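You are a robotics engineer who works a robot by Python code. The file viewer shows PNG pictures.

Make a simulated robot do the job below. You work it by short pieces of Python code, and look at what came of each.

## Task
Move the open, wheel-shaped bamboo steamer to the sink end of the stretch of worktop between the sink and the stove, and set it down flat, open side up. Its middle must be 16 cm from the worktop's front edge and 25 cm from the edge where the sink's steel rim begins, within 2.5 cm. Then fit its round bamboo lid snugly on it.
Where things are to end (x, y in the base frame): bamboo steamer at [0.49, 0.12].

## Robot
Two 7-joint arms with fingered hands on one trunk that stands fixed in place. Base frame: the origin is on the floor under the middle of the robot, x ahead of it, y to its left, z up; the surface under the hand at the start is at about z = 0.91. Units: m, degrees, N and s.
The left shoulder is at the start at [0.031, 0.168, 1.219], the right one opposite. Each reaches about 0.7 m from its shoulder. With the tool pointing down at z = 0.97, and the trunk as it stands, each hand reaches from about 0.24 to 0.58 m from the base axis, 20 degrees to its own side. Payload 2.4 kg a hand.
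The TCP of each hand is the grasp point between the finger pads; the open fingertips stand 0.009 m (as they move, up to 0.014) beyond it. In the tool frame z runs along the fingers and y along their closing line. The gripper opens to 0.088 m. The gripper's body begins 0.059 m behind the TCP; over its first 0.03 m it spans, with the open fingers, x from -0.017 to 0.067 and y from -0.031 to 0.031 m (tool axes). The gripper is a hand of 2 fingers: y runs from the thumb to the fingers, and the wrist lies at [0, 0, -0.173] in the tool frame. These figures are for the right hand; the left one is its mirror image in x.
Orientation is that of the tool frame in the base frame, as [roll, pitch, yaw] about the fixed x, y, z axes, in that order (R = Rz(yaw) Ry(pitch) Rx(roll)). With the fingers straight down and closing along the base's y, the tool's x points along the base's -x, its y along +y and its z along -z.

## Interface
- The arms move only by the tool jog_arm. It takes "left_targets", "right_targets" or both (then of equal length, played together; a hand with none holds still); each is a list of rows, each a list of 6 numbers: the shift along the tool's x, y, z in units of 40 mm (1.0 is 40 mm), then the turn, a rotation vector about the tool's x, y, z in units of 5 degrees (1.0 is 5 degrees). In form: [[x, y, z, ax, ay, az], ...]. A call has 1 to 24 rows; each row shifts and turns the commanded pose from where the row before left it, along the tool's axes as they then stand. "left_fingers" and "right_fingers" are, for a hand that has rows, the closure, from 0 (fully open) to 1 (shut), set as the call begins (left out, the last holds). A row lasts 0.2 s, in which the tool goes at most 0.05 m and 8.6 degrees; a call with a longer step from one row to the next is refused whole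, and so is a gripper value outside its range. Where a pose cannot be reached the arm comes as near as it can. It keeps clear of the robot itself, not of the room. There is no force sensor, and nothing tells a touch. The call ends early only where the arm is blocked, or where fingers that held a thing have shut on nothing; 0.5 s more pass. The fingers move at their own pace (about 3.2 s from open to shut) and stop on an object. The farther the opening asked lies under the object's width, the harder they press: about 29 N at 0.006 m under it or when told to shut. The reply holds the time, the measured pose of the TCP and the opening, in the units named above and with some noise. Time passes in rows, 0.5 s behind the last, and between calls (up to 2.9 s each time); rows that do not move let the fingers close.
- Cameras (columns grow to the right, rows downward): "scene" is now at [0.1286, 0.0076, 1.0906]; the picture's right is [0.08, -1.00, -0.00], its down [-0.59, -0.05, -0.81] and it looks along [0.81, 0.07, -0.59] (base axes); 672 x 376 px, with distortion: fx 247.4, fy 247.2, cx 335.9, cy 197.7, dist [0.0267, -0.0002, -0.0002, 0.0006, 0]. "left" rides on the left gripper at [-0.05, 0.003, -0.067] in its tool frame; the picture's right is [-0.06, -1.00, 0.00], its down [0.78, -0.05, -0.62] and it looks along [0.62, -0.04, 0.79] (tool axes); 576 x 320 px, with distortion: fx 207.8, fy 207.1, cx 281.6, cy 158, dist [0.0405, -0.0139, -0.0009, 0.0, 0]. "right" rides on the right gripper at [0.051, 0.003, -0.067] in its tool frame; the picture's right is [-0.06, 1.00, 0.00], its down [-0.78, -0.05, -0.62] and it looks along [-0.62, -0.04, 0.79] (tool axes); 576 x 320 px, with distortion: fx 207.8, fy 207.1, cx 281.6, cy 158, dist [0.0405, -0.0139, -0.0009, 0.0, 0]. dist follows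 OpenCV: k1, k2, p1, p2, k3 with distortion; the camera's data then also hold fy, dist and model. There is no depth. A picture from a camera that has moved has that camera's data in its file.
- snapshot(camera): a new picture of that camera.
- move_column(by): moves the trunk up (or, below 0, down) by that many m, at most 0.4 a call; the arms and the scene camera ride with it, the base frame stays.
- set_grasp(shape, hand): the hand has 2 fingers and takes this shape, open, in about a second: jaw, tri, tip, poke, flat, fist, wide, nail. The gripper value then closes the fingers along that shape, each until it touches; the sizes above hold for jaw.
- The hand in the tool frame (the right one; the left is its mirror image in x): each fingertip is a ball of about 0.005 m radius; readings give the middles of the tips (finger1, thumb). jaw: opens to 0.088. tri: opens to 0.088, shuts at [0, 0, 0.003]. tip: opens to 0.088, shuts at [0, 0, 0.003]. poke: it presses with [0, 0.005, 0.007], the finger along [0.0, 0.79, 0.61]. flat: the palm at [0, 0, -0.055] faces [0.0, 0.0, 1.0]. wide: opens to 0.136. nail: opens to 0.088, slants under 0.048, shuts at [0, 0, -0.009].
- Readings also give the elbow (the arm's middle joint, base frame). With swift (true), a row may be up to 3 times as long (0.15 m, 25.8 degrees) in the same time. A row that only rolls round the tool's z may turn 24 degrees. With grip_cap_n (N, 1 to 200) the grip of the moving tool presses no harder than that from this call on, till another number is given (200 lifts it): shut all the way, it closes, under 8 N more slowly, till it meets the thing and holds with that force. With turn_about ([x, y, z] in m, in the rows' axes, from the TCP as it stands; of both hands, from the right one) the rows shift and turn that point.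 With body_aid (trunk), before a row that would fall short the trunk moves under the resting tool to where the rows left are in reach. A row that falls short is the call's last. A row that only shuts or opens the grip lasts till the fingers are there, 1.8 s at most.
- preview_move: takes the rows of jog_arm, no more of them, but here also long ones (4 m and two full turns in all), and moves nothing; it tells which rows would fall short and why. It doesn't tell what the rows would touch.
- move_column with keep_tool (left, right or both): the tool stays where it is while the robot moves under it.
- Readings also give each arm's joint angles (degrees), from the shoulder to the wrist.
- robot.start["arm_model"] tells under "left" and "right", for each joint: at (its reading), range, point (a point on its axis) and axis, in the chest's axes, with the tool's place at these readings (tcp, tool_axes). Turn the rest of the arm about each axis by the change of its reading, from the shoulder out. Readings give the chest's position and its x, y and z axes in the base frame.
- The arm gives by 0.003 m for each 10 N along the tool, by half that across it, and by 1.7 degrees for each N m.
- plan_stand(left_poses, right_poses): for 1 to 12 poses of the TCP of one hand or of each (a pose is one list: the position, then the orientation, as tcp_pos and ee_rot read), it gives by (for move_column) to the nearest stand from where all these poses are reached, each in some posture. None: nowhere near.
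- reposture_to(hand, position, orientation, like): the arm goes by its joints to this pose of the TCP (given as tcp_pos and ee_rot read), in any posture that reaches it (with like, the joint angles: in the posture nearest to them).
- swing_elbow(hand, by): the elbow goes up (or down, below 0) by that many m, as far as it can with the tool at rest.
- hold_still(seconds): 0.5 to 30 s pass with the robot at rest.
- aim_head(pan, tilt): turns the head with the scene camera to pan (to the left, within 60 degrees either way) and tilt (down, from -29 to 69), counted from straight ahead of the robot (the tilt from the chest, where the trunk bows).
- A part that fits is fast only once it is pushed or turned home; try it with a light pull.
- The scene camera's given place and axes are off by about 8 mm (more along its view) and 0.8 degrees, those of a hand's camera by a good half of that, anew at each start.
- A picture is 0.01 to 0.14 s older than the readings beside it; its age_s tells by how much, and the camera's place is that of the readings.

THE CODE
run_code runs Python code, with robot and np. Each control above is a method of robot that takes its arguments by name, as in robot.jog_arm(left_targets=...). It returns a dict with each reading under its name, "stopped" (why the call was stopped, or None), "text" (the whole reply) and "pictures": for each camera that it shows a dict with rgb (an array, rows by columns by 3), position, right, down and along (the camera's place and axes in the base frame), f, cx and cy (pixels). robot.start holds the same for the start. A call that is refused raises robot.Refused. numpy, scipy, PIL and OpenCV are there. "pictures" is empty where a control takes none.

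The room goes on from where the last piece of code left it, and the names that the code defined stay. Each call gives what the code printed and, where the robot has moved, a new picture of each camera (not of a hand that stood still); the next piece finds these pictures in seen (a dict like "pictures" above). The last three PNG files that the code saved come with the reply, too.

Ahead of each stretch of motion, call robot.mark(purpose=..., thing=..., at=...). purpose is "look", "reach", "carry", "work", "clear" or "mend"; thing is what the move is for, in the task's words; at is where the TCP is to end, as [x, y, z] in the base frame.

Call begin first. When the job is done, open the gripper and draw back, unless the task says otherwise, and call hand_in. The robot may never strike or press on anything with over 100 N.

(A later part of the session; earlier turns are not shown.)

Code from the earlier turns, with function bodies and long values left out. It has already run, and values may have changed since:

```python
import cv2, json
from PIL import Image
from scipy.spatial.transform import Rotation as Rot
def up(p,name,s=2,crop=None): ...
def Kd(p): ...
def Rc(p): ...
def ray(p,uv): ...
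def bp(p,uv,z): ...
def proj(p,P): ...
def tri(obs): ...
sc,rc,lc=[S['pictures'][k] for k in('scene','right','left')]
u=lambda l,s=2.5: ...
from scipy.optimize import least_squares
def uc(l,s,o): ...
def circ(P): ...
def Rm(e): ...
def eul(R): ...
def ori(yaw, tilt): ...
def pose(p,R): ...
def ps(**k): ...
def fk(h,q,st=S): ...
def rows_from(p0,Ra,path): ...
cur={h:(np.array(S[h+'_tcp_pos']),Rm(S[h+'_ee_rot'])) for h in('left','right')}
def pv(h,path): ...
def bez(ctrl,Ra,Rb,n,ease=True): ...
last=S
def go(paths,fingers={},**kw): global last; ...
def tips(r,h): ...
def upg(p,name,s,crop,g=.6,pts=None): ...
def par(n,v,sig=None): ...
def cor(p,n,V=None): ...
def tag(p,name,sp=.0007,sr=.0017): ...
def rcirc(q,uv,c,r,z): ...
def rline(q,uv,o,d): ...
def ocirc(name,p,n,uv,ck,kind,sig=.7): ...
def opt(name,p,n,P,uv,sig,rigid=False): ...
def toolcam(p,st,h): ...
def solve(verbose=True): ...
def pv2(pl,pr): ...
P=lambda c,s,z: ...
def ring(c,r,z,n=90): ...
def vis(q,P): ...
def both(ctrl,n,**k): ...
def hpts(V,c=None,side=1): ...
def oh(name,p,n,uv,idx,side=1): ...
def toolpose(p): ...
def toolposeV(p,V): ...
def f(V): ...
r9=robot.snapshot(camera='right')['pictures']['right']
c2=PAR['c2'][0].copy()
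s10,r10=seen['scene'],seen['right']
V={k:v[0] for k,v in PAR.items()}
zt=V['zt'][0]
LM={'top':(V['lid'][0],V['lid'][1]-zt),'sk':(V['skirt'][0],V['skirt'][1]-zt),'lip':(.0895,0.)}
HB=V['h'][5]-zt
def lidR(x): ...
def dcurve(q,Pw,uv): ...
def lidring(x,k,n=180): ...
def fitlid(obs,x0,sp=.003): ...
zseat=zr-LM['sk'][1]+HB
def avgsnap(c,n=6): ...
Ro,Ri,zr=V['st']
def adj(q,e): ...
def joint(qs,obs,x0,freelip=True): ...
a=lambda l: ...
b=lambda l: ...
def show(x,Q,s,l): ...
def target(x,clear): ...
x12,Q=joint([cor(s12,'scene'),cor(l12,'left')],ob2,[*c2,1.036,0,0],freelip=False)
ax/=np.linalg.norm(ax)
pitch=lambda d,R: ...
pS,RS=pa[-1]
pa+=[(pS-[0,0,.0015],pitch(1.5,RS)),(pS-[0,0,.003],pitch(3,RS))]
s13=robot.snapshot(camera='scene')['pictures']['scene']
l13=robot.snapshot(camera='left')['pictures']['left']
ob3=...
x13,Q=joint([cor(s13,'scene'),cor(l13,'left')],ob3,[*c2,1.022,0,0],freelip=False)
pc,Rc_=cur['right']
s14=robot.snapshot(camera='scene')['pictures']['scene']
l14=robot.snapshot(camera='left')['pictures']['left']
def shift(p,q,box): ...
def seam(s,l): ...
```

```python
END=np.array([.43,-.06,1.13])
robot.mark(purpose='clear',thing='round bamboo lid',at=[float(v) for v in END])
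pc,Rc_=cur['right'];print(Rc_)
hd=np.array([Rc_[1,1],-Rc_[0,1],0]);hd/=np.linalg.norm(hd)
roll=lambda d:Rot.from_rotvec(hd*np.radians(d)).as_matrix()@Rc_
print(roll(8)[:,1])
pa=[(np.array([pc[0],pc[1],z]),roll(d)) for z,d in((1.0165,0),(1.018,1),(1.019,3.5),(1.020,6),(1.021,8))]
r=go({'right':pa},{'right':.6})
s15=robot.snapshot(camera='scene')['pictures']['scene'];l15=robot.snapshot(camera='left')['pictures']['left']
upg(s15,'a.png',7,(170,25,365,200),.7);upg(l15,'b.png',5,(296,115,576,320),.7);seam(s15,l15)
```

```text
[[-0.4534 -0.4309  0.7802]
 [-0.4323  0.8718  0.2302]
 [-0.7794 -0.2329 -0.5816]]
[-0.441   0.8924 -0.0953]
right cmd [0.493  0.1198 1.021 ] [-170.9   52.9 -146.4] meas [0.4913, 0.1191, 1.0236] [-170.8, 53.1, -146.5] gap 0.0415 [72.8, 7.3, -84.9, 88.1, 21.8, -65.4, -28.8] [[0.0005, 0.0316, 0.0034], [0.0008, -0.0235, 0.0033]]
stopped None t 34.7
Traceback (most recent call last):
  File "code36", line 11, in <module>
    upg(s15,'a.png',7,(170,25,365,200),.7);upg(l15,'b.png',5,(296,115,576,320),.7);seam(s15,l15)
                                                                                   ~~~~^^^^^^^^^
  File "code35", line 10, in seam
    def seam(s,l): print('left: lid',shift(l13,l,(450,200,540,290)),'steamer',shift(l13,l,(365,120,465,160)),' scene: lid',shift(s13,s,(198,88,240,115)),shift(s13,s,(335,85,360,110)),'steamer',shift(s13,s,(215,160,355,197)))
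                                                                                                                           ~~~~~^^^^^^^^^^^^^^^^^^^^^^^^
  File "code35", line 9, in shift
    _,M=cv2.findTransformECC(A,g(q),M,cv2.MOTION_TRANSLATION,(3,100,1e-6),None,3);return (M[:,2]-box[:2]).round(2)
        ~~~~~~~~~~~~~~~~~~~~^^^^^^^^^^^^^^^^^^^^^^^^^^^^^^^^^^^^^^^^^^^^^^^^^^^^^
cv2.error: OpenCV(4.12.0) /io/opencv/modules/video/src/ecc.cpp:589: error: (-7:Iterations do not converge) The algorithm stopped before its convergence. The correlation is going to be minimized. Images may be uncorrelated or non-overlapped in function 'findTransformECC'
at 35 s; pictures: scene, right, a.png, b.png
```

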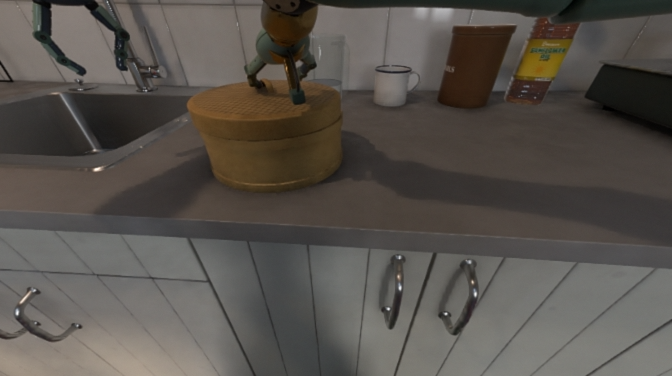

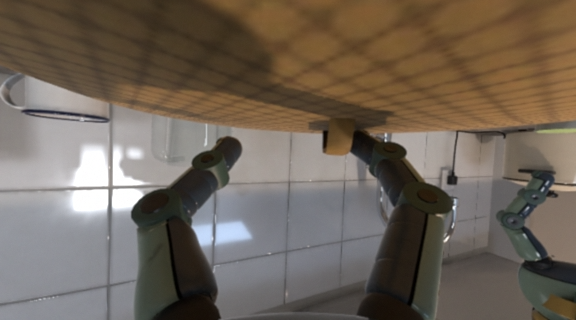

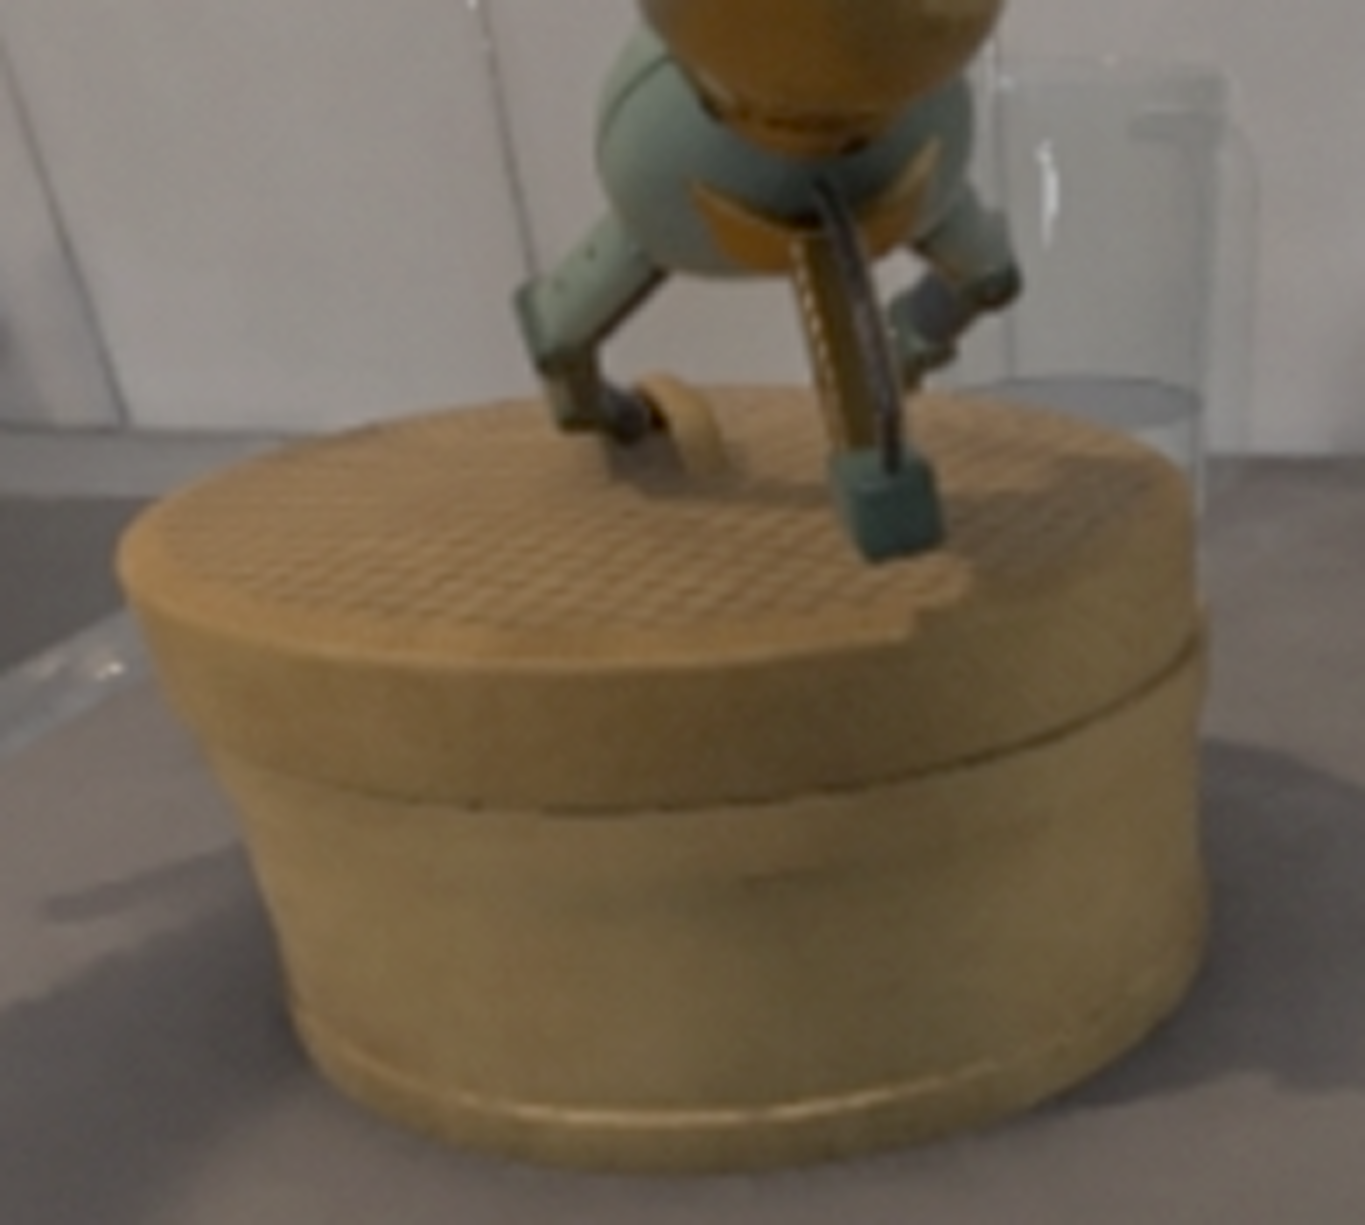

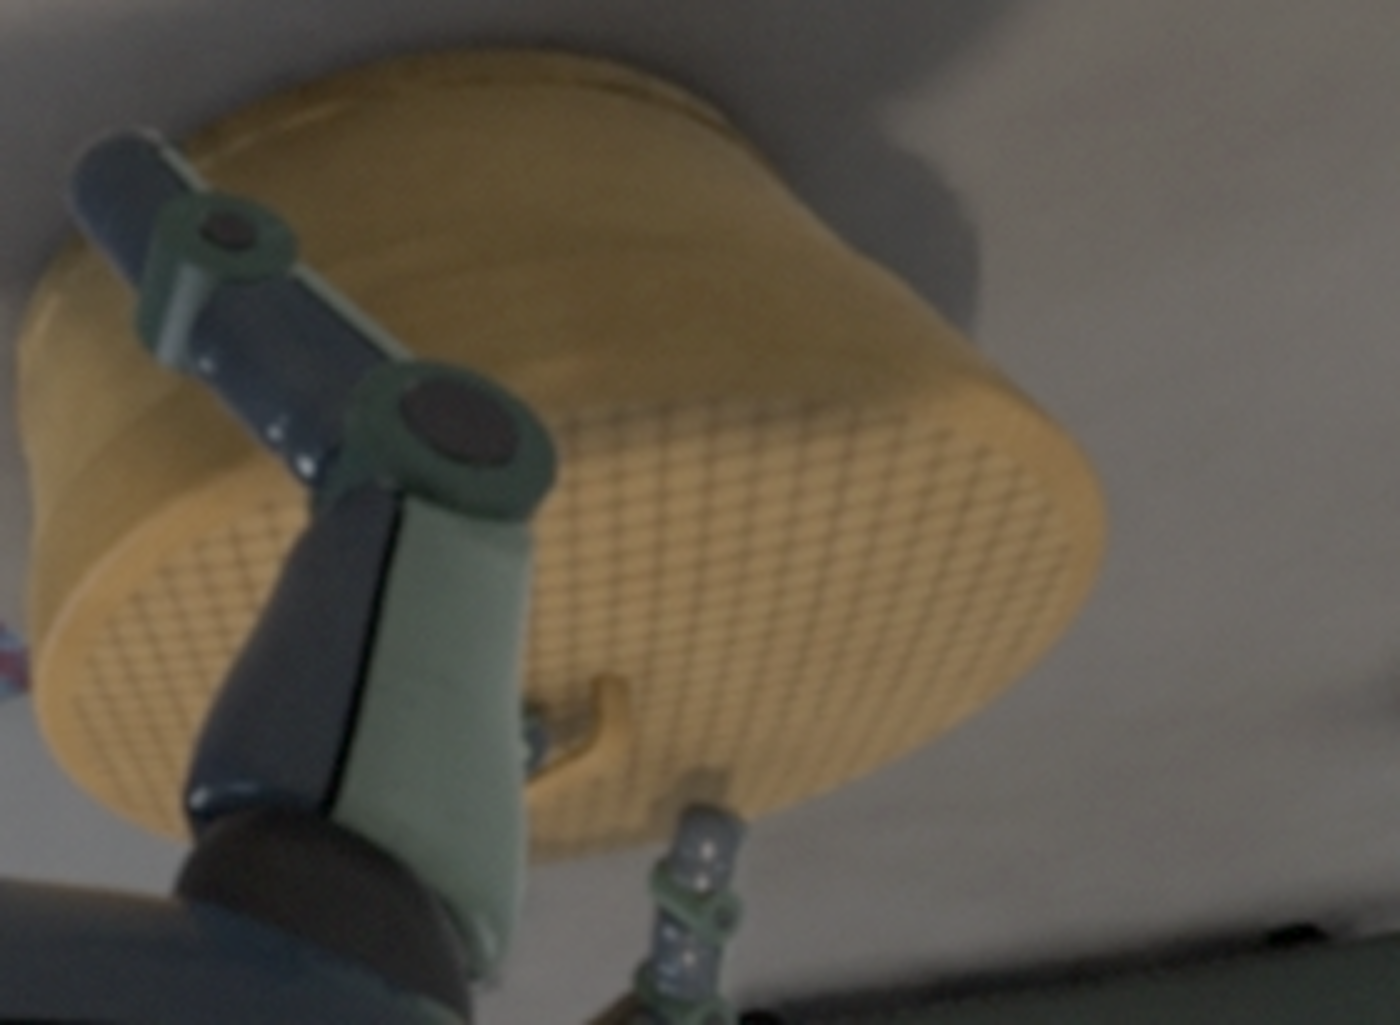

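```python
r15=seen['right'];st15=last
qs,ql=cor(s15,'scene'),cor(l15,'left')
print('bottom',circ(bp(qs,a([(300,1040),(370,1105),(490,1152),(630,1173),(780,1168),(930,1140),(1060,1090),(1160,1020),(1203,950)]),zt)))
zl=zseat-HB+LM['top'][1]+.001
tS=a([(117,565),(145,515),(250,463),(400,418),(1020,405),(1130,440),(1192,505),(900,640),(700,665),(500,670),(330,655),(190,620)])
tL=b([(30,670),(50,750),(110,812),(170,838),(60,600),(140,522),(230,465),(960,375),(1040,410),(1095,470),(1108,525),(1080,605),(1000,685),(880,758),(770,808)])
print('top',circ(bp(qs,tS,zl)),circ(bp(ql,tL,zl)))
upg(r15,'a.png',12,(300,100,420,190),.55);upg(s15,'b.png',20,(235,62,290,102),.6)
A=upg(r10,'c.png',10,(230,115,340,185),.5);B=upg(r9,'c.png',10,(230,105,340,175),.6);Image.fromarray(np.vstack([A,B])).save('c.png')
print(tips(last,'right'))
```

```text
bottom [0.4854 0.1363 0.1006 0.0004]
top [0.4822 0.1385 0.0996 0.0012] [0.4821 0.1429 0.0977 0.0005]
[[0.4797 0.1482 1.0182]
 [0.5037 0.0988 1.0233]]
at 35 s; pictures: a.png, b.png, c.png
```

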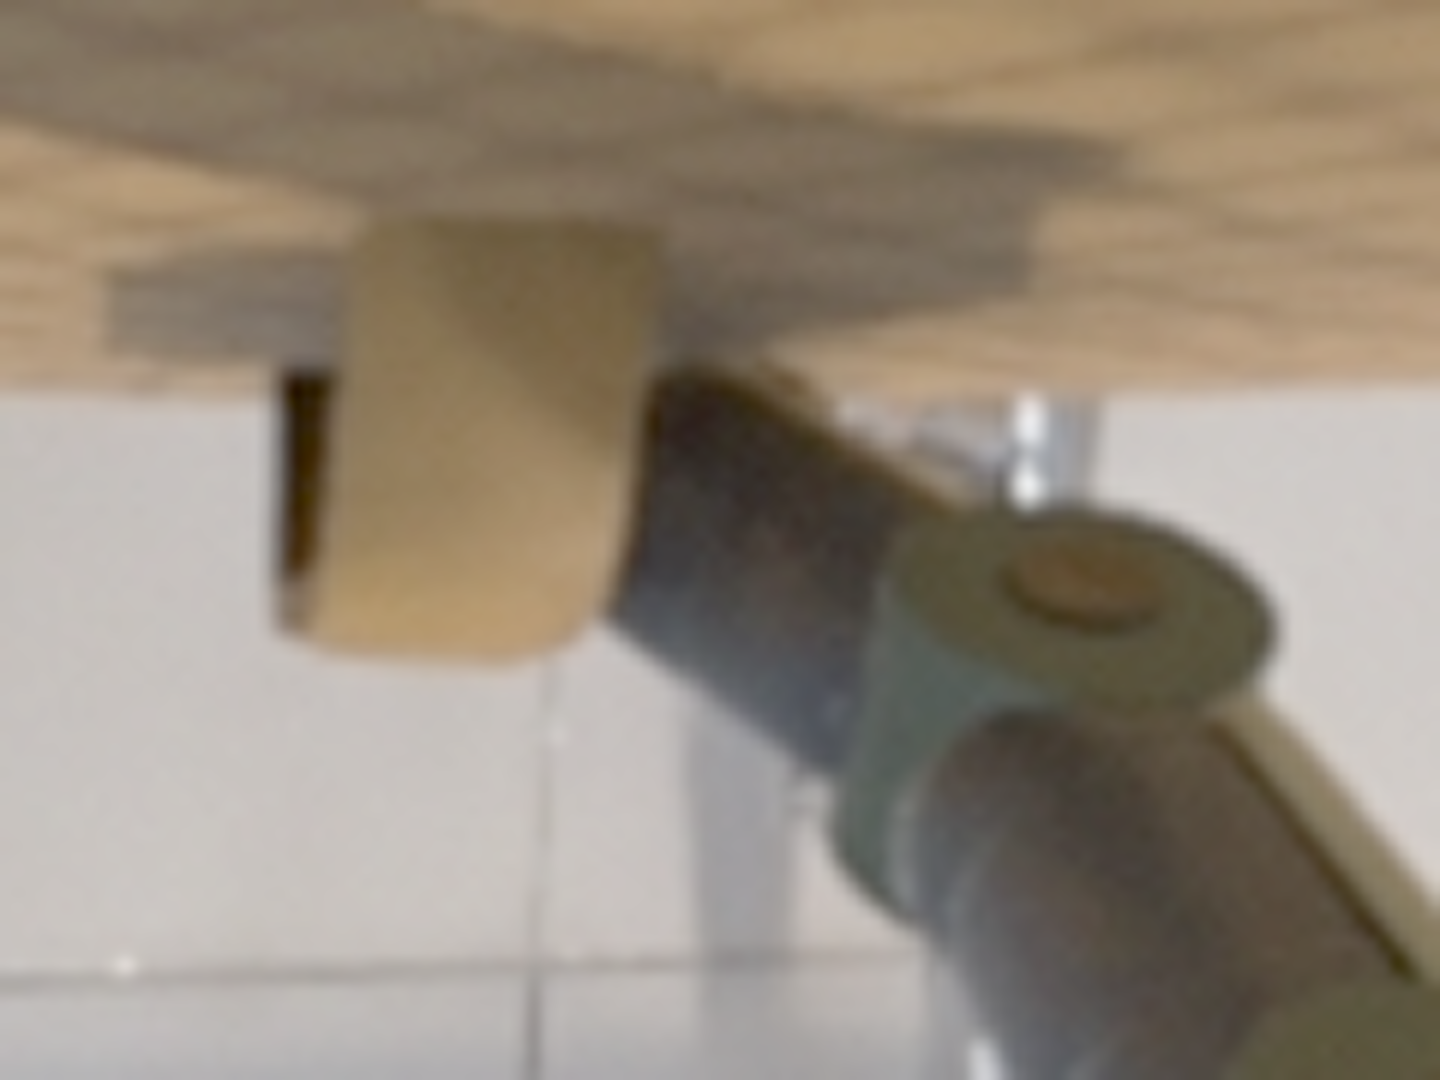

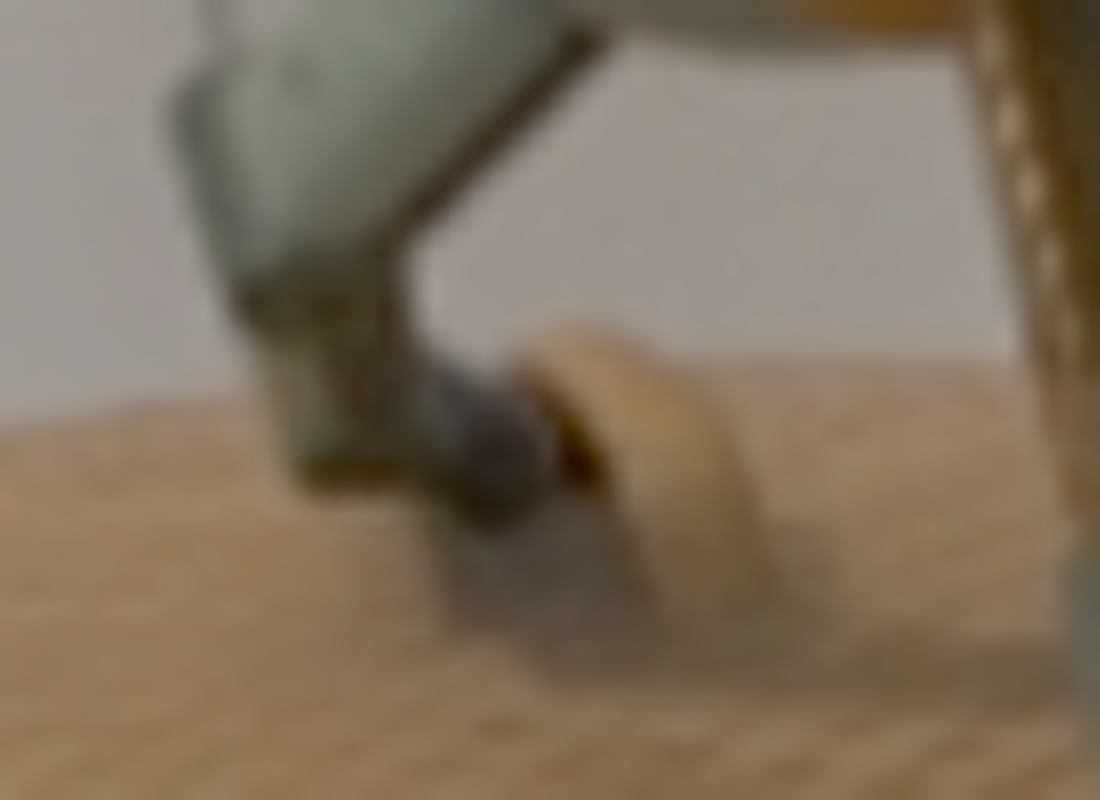

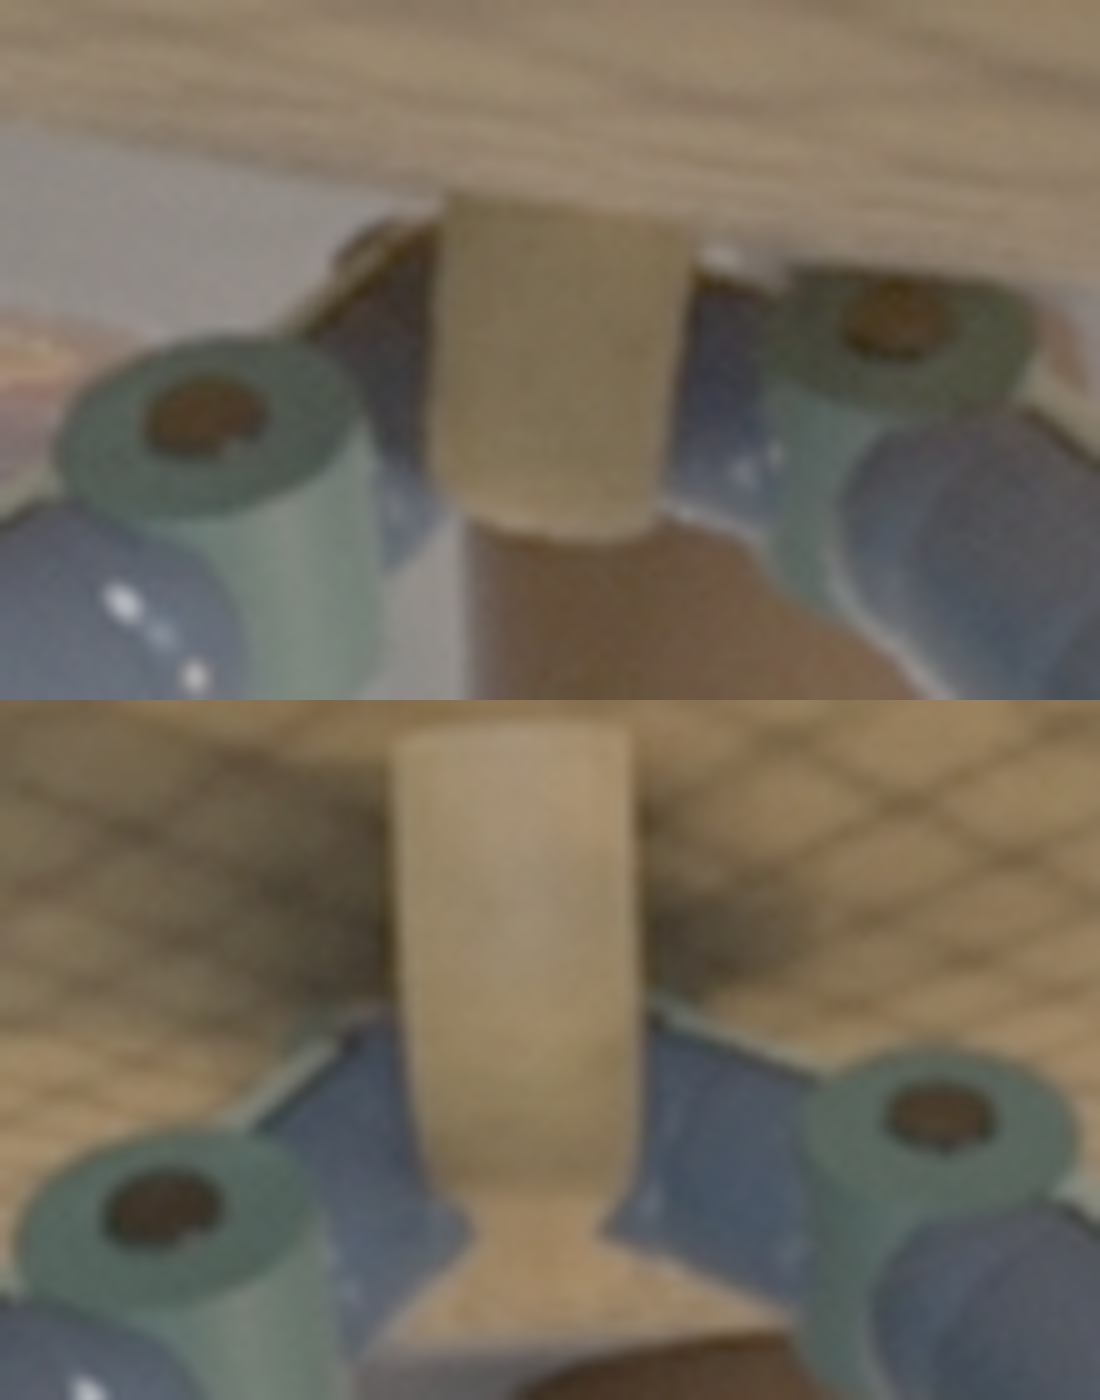

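```python
pc,Rc_=cur['right'];yh=Rc_[:,1]*[1,1,0]
r=go({'right':[(pc-yh*.003*k/4+[0,0,.0015*k/4],Rc_) for k in range(1,5)]},{'right':.2})
s16=robot.snapshot(camera='scene')['pictures']['scene'];l16=robot.snapshot(camera='left')['pictures']['left']
upg(s16,'a.png',7,(170,25,365,200),.7);upg(l16,'b.png',5,(296,115,576,320),.7);
```

```text
right cmd [0.4943 0.1172 1.0225] [-170.9   52.9 -146.4] meas [0.4939, 0.1182, 1.0235] [-171.0, 53.0, -146.6] gap 0.0741 [72.9, 7.7, -84.7, 88.1, 22.3, -65.1, -29.2] [[-0.0005, 0.0469, 0.0017], [-0.0004, -0.0412, 0.0032]]
stopped None t 37.8
at 38 s; pictures: scene, right, a.png, b.png
```

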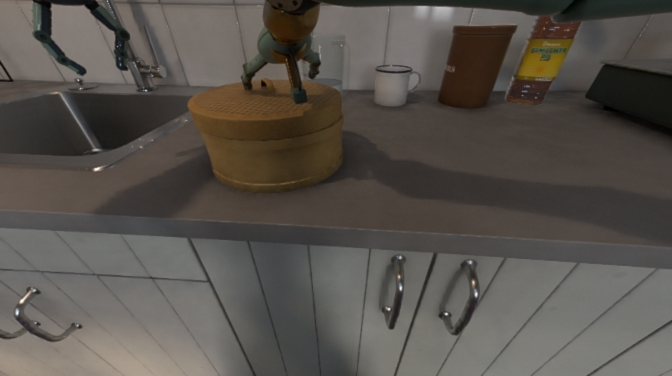

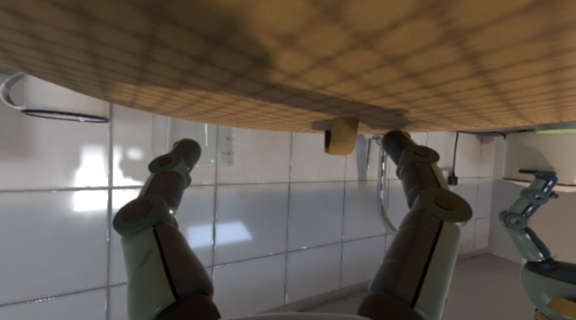

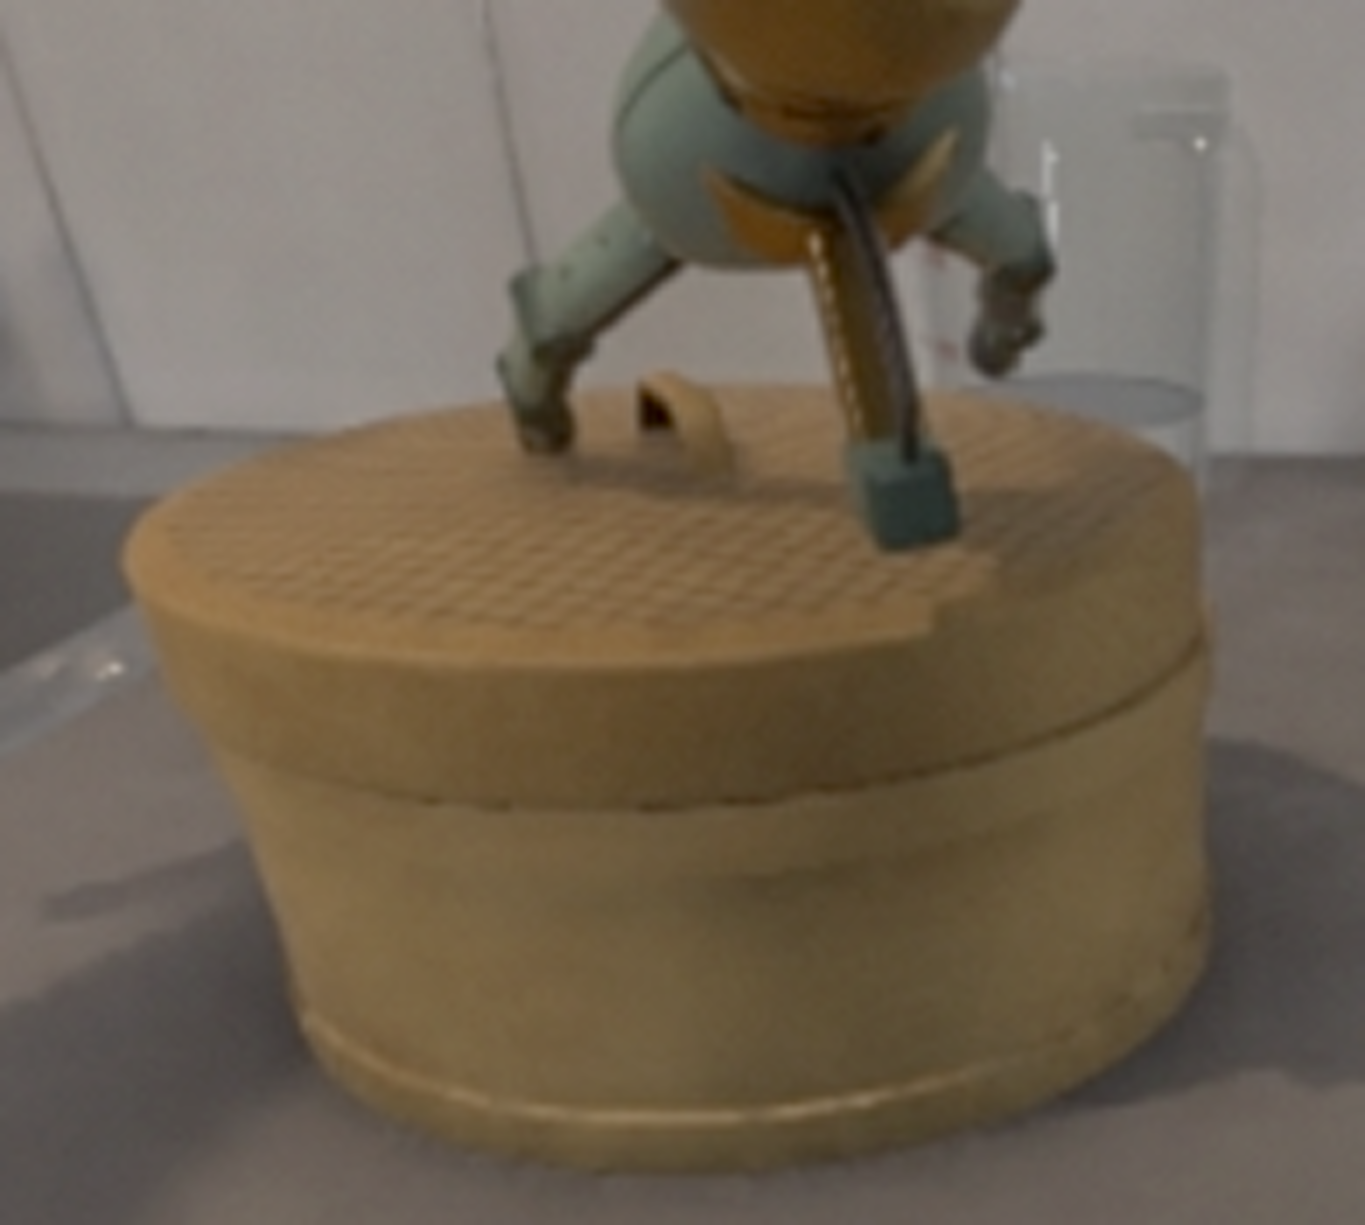

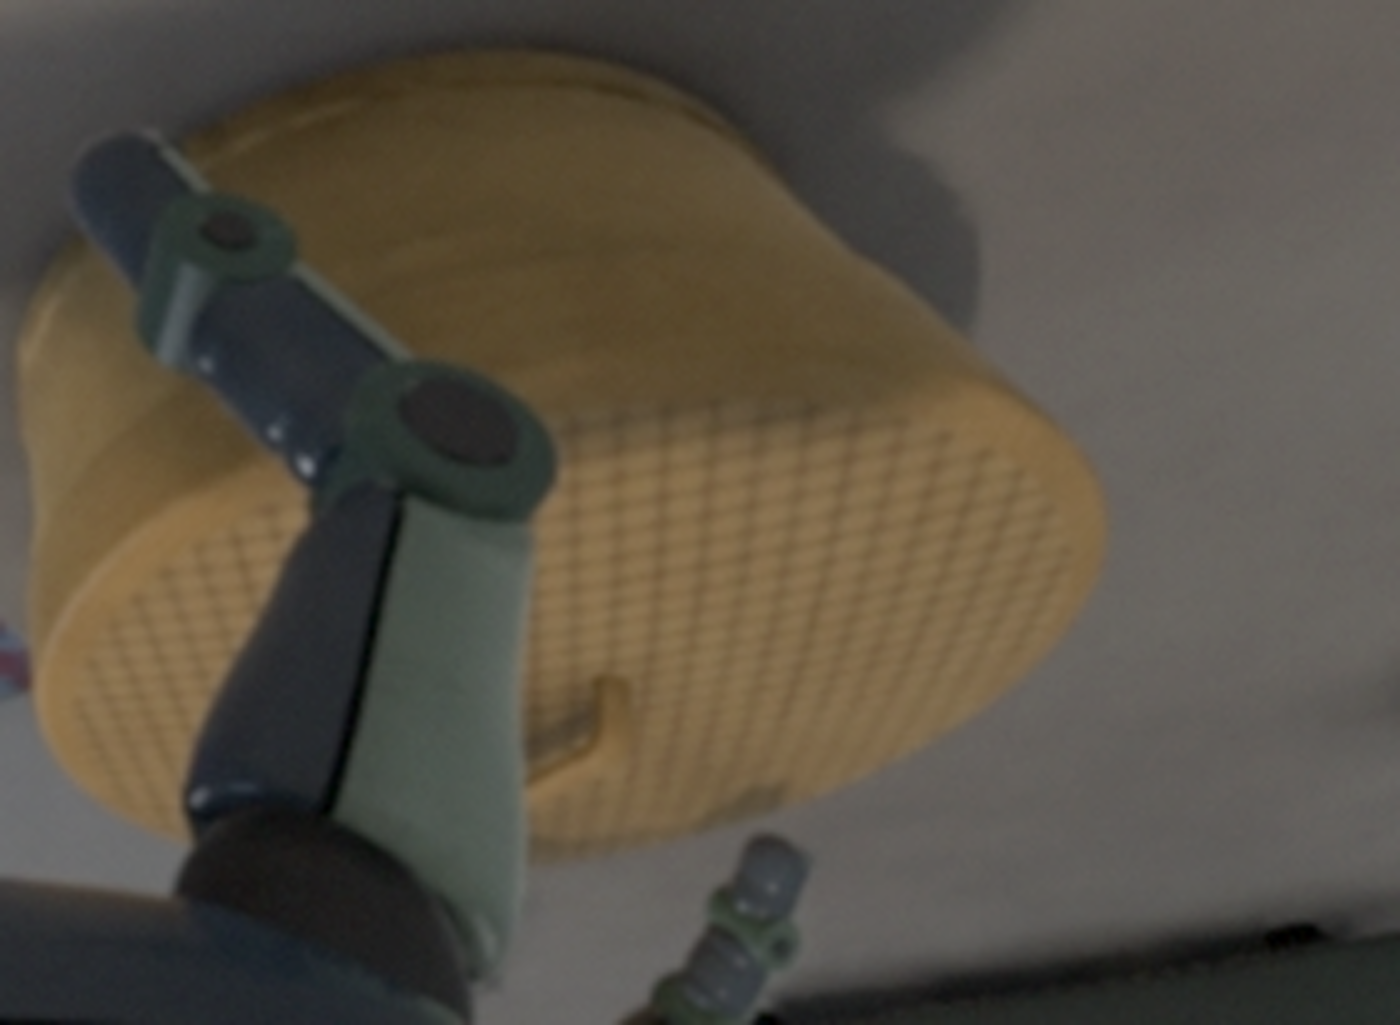

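```python
qs,ql=cor(s16,'scene'),cor(l16,'left')
ob4=[(0,'bot',a([(303,1040),(373,1105),(493,1152),(633,1172),(783,1167),(933,1139),(1063,1089),(1164,1019),(1207,950)])),
(0,'out',a([(1212,640),(1170,685),(1060,740),(900,785),(720,808),(560,813),(430,804)])),
(0,'top',a([(121,565),(149,514),(254,462),(404,416),(1024,404),(1134,439),(1196,505),(920,633),(700,664),(500,669),(330,653),(194,619)])),
(1,'bot',b([(18,340),(35,285),(75,238),(200,133),(300,85),(400,57),(500,45),(600,53),(690,88)])),
(1,'top',tL)]
def final(qs,ql,ob4):
    def F(y,det=False):
        Q=[adj(qs,y[7:13]),adj(ql,y[13:19])];M={'out':ring(y[5:7],Ro,zr,180),'bot':ring(y[5:7],Ro,zt,180)}
        rs=[dcurve(Q[i],M[k] if k in M else lidring(y[:5],k),uv)/.7 for i,k,uv in ob4]
        if det: return [round(float(np.sqrt(np.mean(r**2))),2) for r in rs]
        return np.concatenate(rs+[y[7:]/np.array(([.001]*3+[.002]*3)*2)])
    y0=np.r_[.483,.139,1.022,0,0,.485,.137,np.zeros(12)]
    rr=least_squares(lambda d:F(y0+d),np.zeros(19),x_scale=.01,loss='soft_l1',f_scale=2,max_nfev=25);y=y0+rr.x
    print(F(y,True));print('steamer',y[5:7],'from front',y[5]-V['edge'][0],'from sink',V['sink'][0]-y[6],'to given goal',np.linalg.norm(y[5:7]-[.49,.12]))
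    print('lid offset',(y[:3]-lidR(y)[:,2]*.03)[:2]-y[5:7],'tilt',np.degrees(y[3:5]),'bar z',y[2],'(pressed home: %.4f)'%x13[2]);return y
y=final(qs,ql,ob4)
print('sink rim, left camera',bp(ql,u([[600,100],[660,55],[728,3]]),zt),'front edge',bp(ql,u([[110,5],[400,280],[700,565]]),zt))
```

```text
[0.58, 0.55, 0.55, 1.0, 0.55]
steamer [0.484 0.135] from front 0.15585035506570943 from sink 0.2369495370366008 to given goal 0.016204159044098953
lid offset [-0.002   0.0041] tilt [-0.0897 -0.0093] bar z 1.02155205416236 (pressed home: 1.0227)
sink rim, left camera [[0.4417 0.3732 0.9107]
 [0.4664 0.3732 0.9107]
 [0.4918 0.3732 0.9107]] front edge [[0.3292 0.47   0.9107]
 [0.3286 0.3638 0.9107]
 [0.3273 0.1219 0.9107]]
at 38 s; pictures: none, as the robot has not moved
```

```python
pc,Rc_=cur['right'];END=np.array([.46,.0,1.13])
robot.mark(purpose='clear',thing='round bamboo lid',at=[float(v) for v in END])
pa=bez([pc,pc+[0,0,.06],pc+[-.01,-.02,.10],END],Rc_,ori(15,45),8)
t=pv('right',pa);print(t)
if 'every row is in reach' in t: r=go({'right':pa},{'right':0})
s17=robot.snapshot(camera='scene')['pictures']['scene'];l17=robot.snapshot(camera='left')['pictures']['left']
upg(s17,'a.png',7,(170,25,365,200),.7);upg(l17,'b.png',5,(296,115,576,320),.7)
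Image.fromarray(np.vstack([upg(sc,'c.png',2,(0,0,672,250),.7),upg(s17,'c.png',2,(0,0,672,250),.7)])).save('c.png')
print('lid',shift(l16,l17,(450,200,530,260)),'steamer',shift(l16,l17,(365,118,465,160)))
```

```text
every row is in reach
right fingertips at the last pose, as now bent (base frame): [[0.448, 0.045, 1.128], [0.471, -0.039, 1.128]]
right cmd [0.46 0.   1.13] [-180.   45. -165.] meas [0.4587, -0.0016, 1.1317] [-179.7, 45.3, -164.8] gap 0.0881 [81.3, 26.7, -69.2, 112.7, 44.9, -88.6, -28.0] [[0.0, 0.0503, 0.0042], [0.0005, -0.0486, 0.0032]]
stopped None t 39.9
lid [ 0.44 -0.  ] steamer [ 0.35 -0.09]
at 40 s; pictures: scene, right, a.png, b.png, c.png
```

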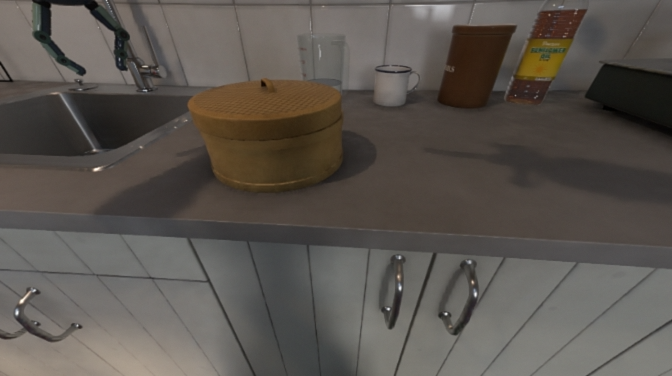

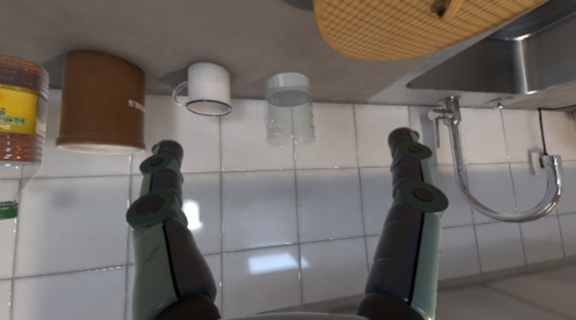

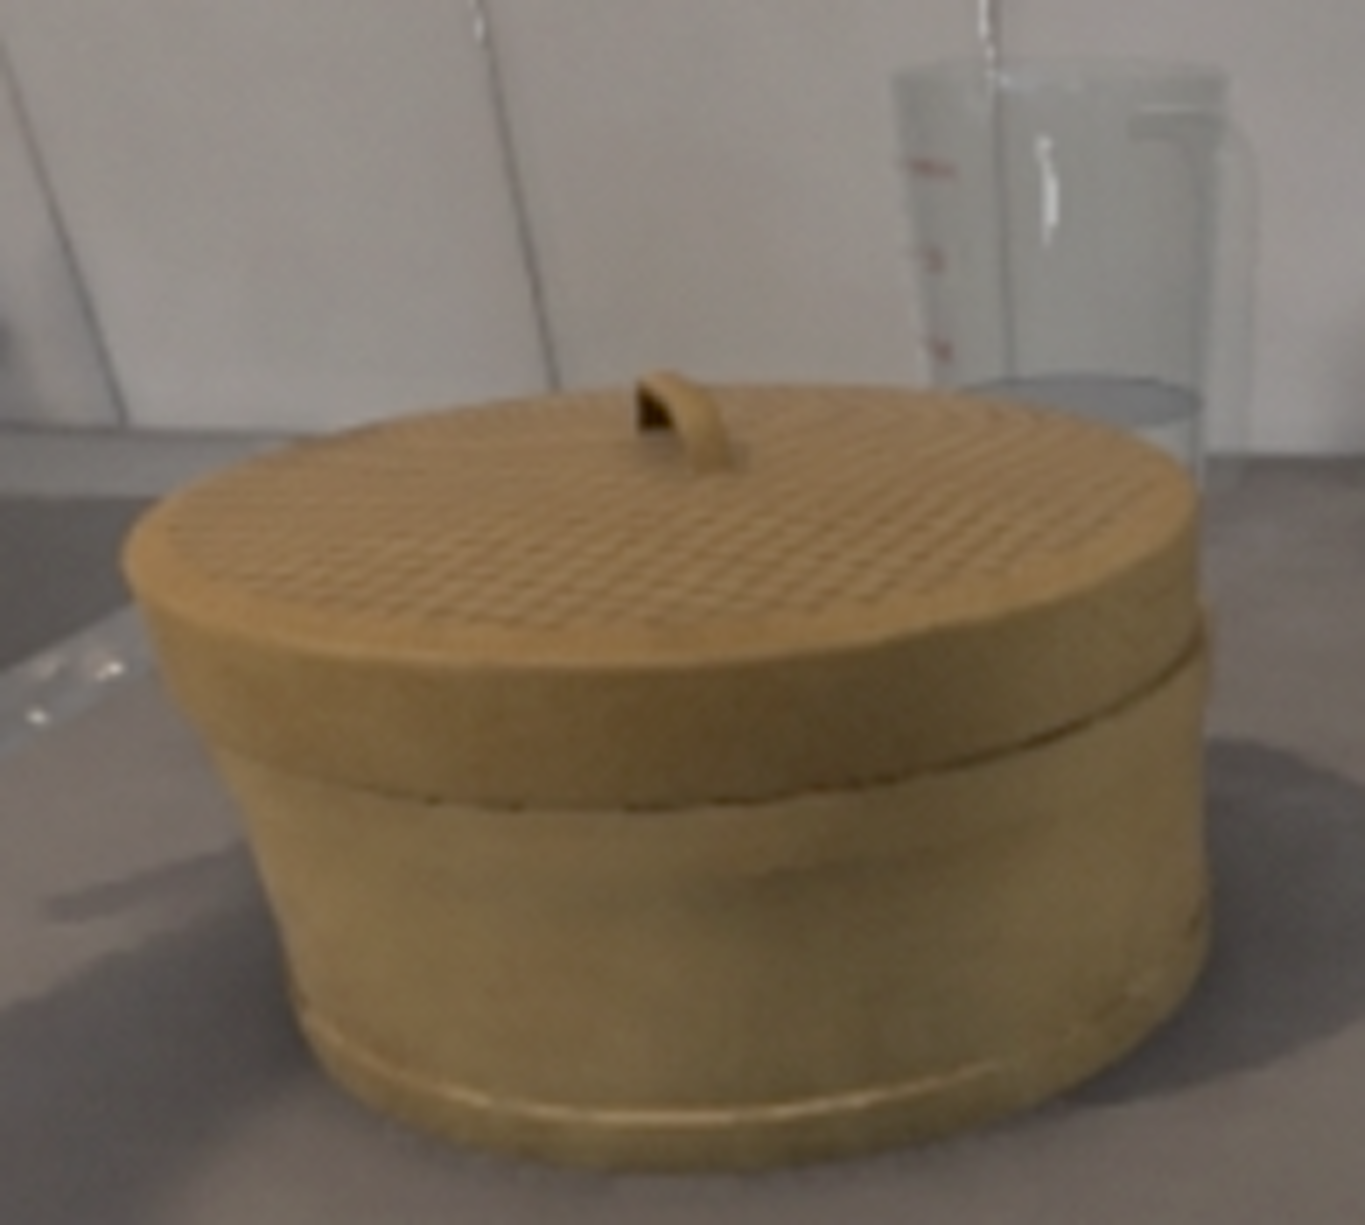

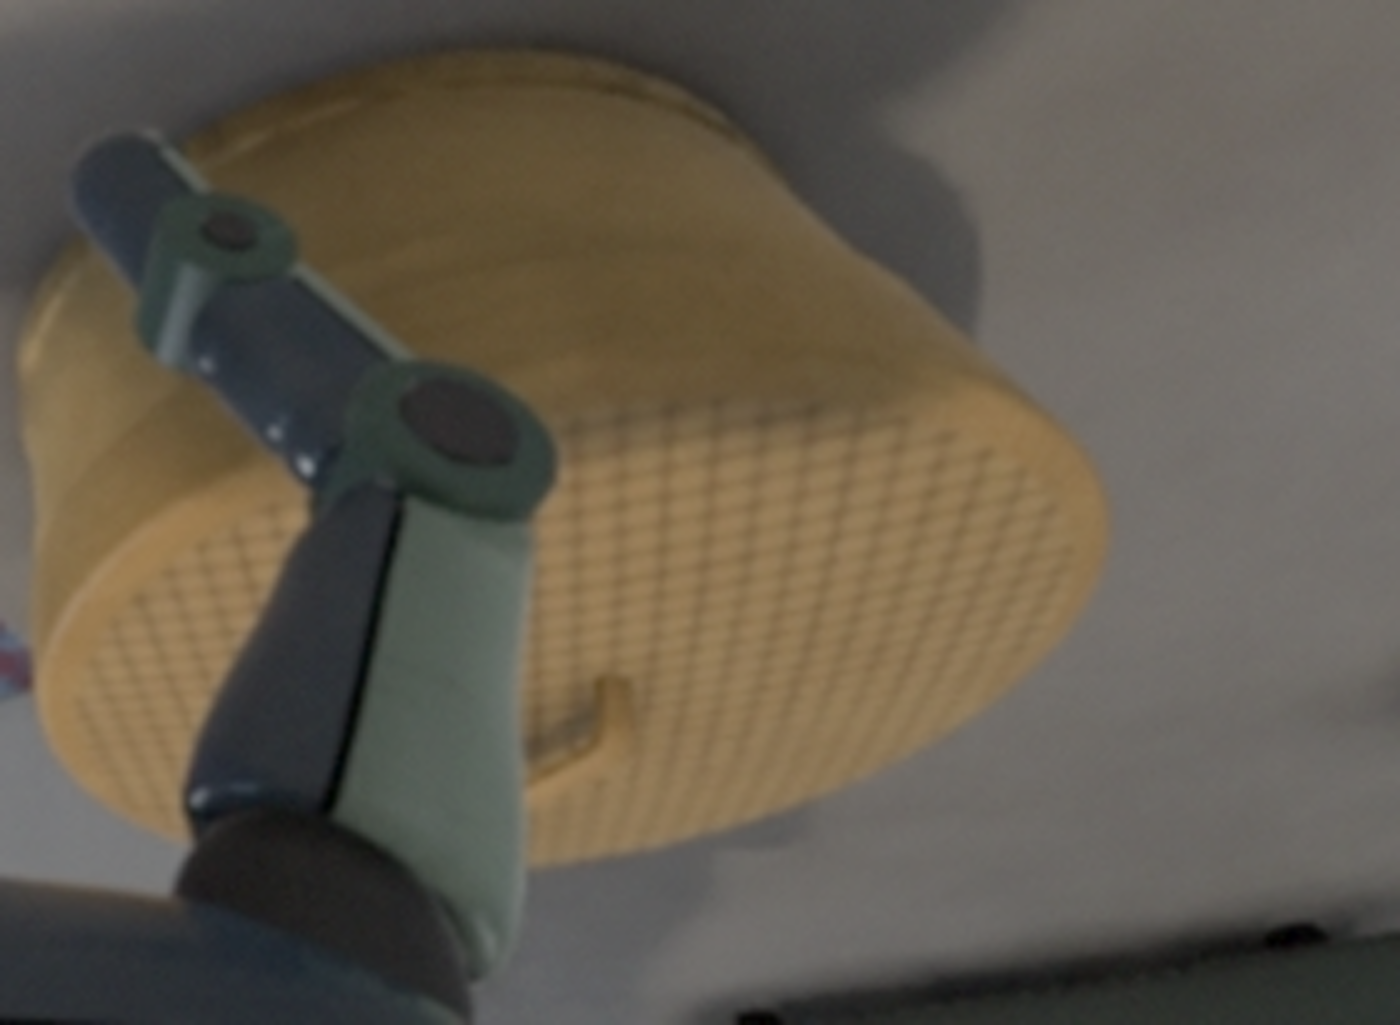

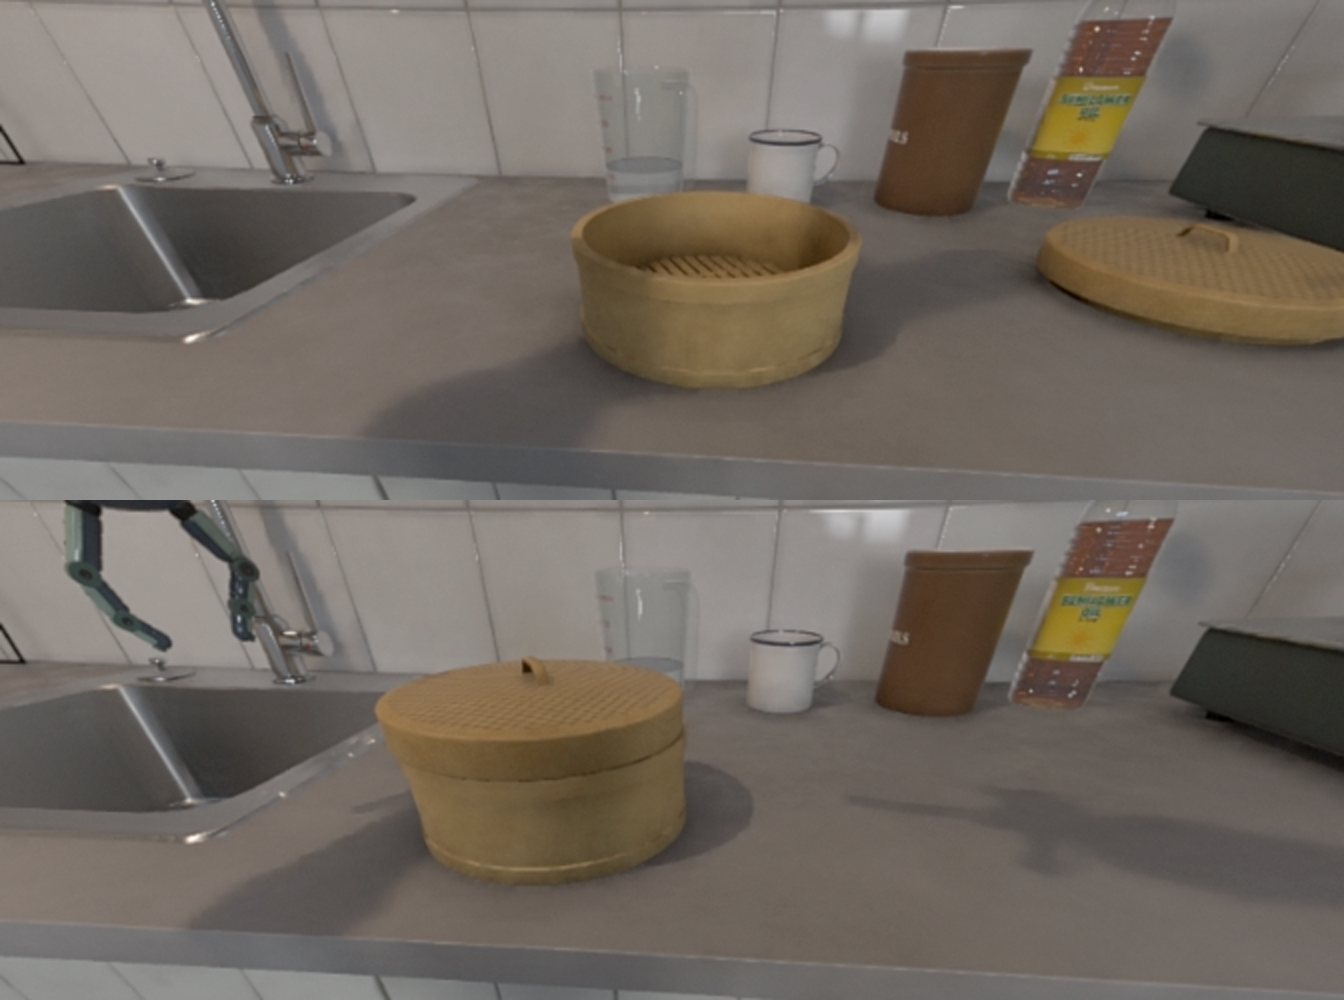

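Request:
hand_in()

```text
Handed in.
```

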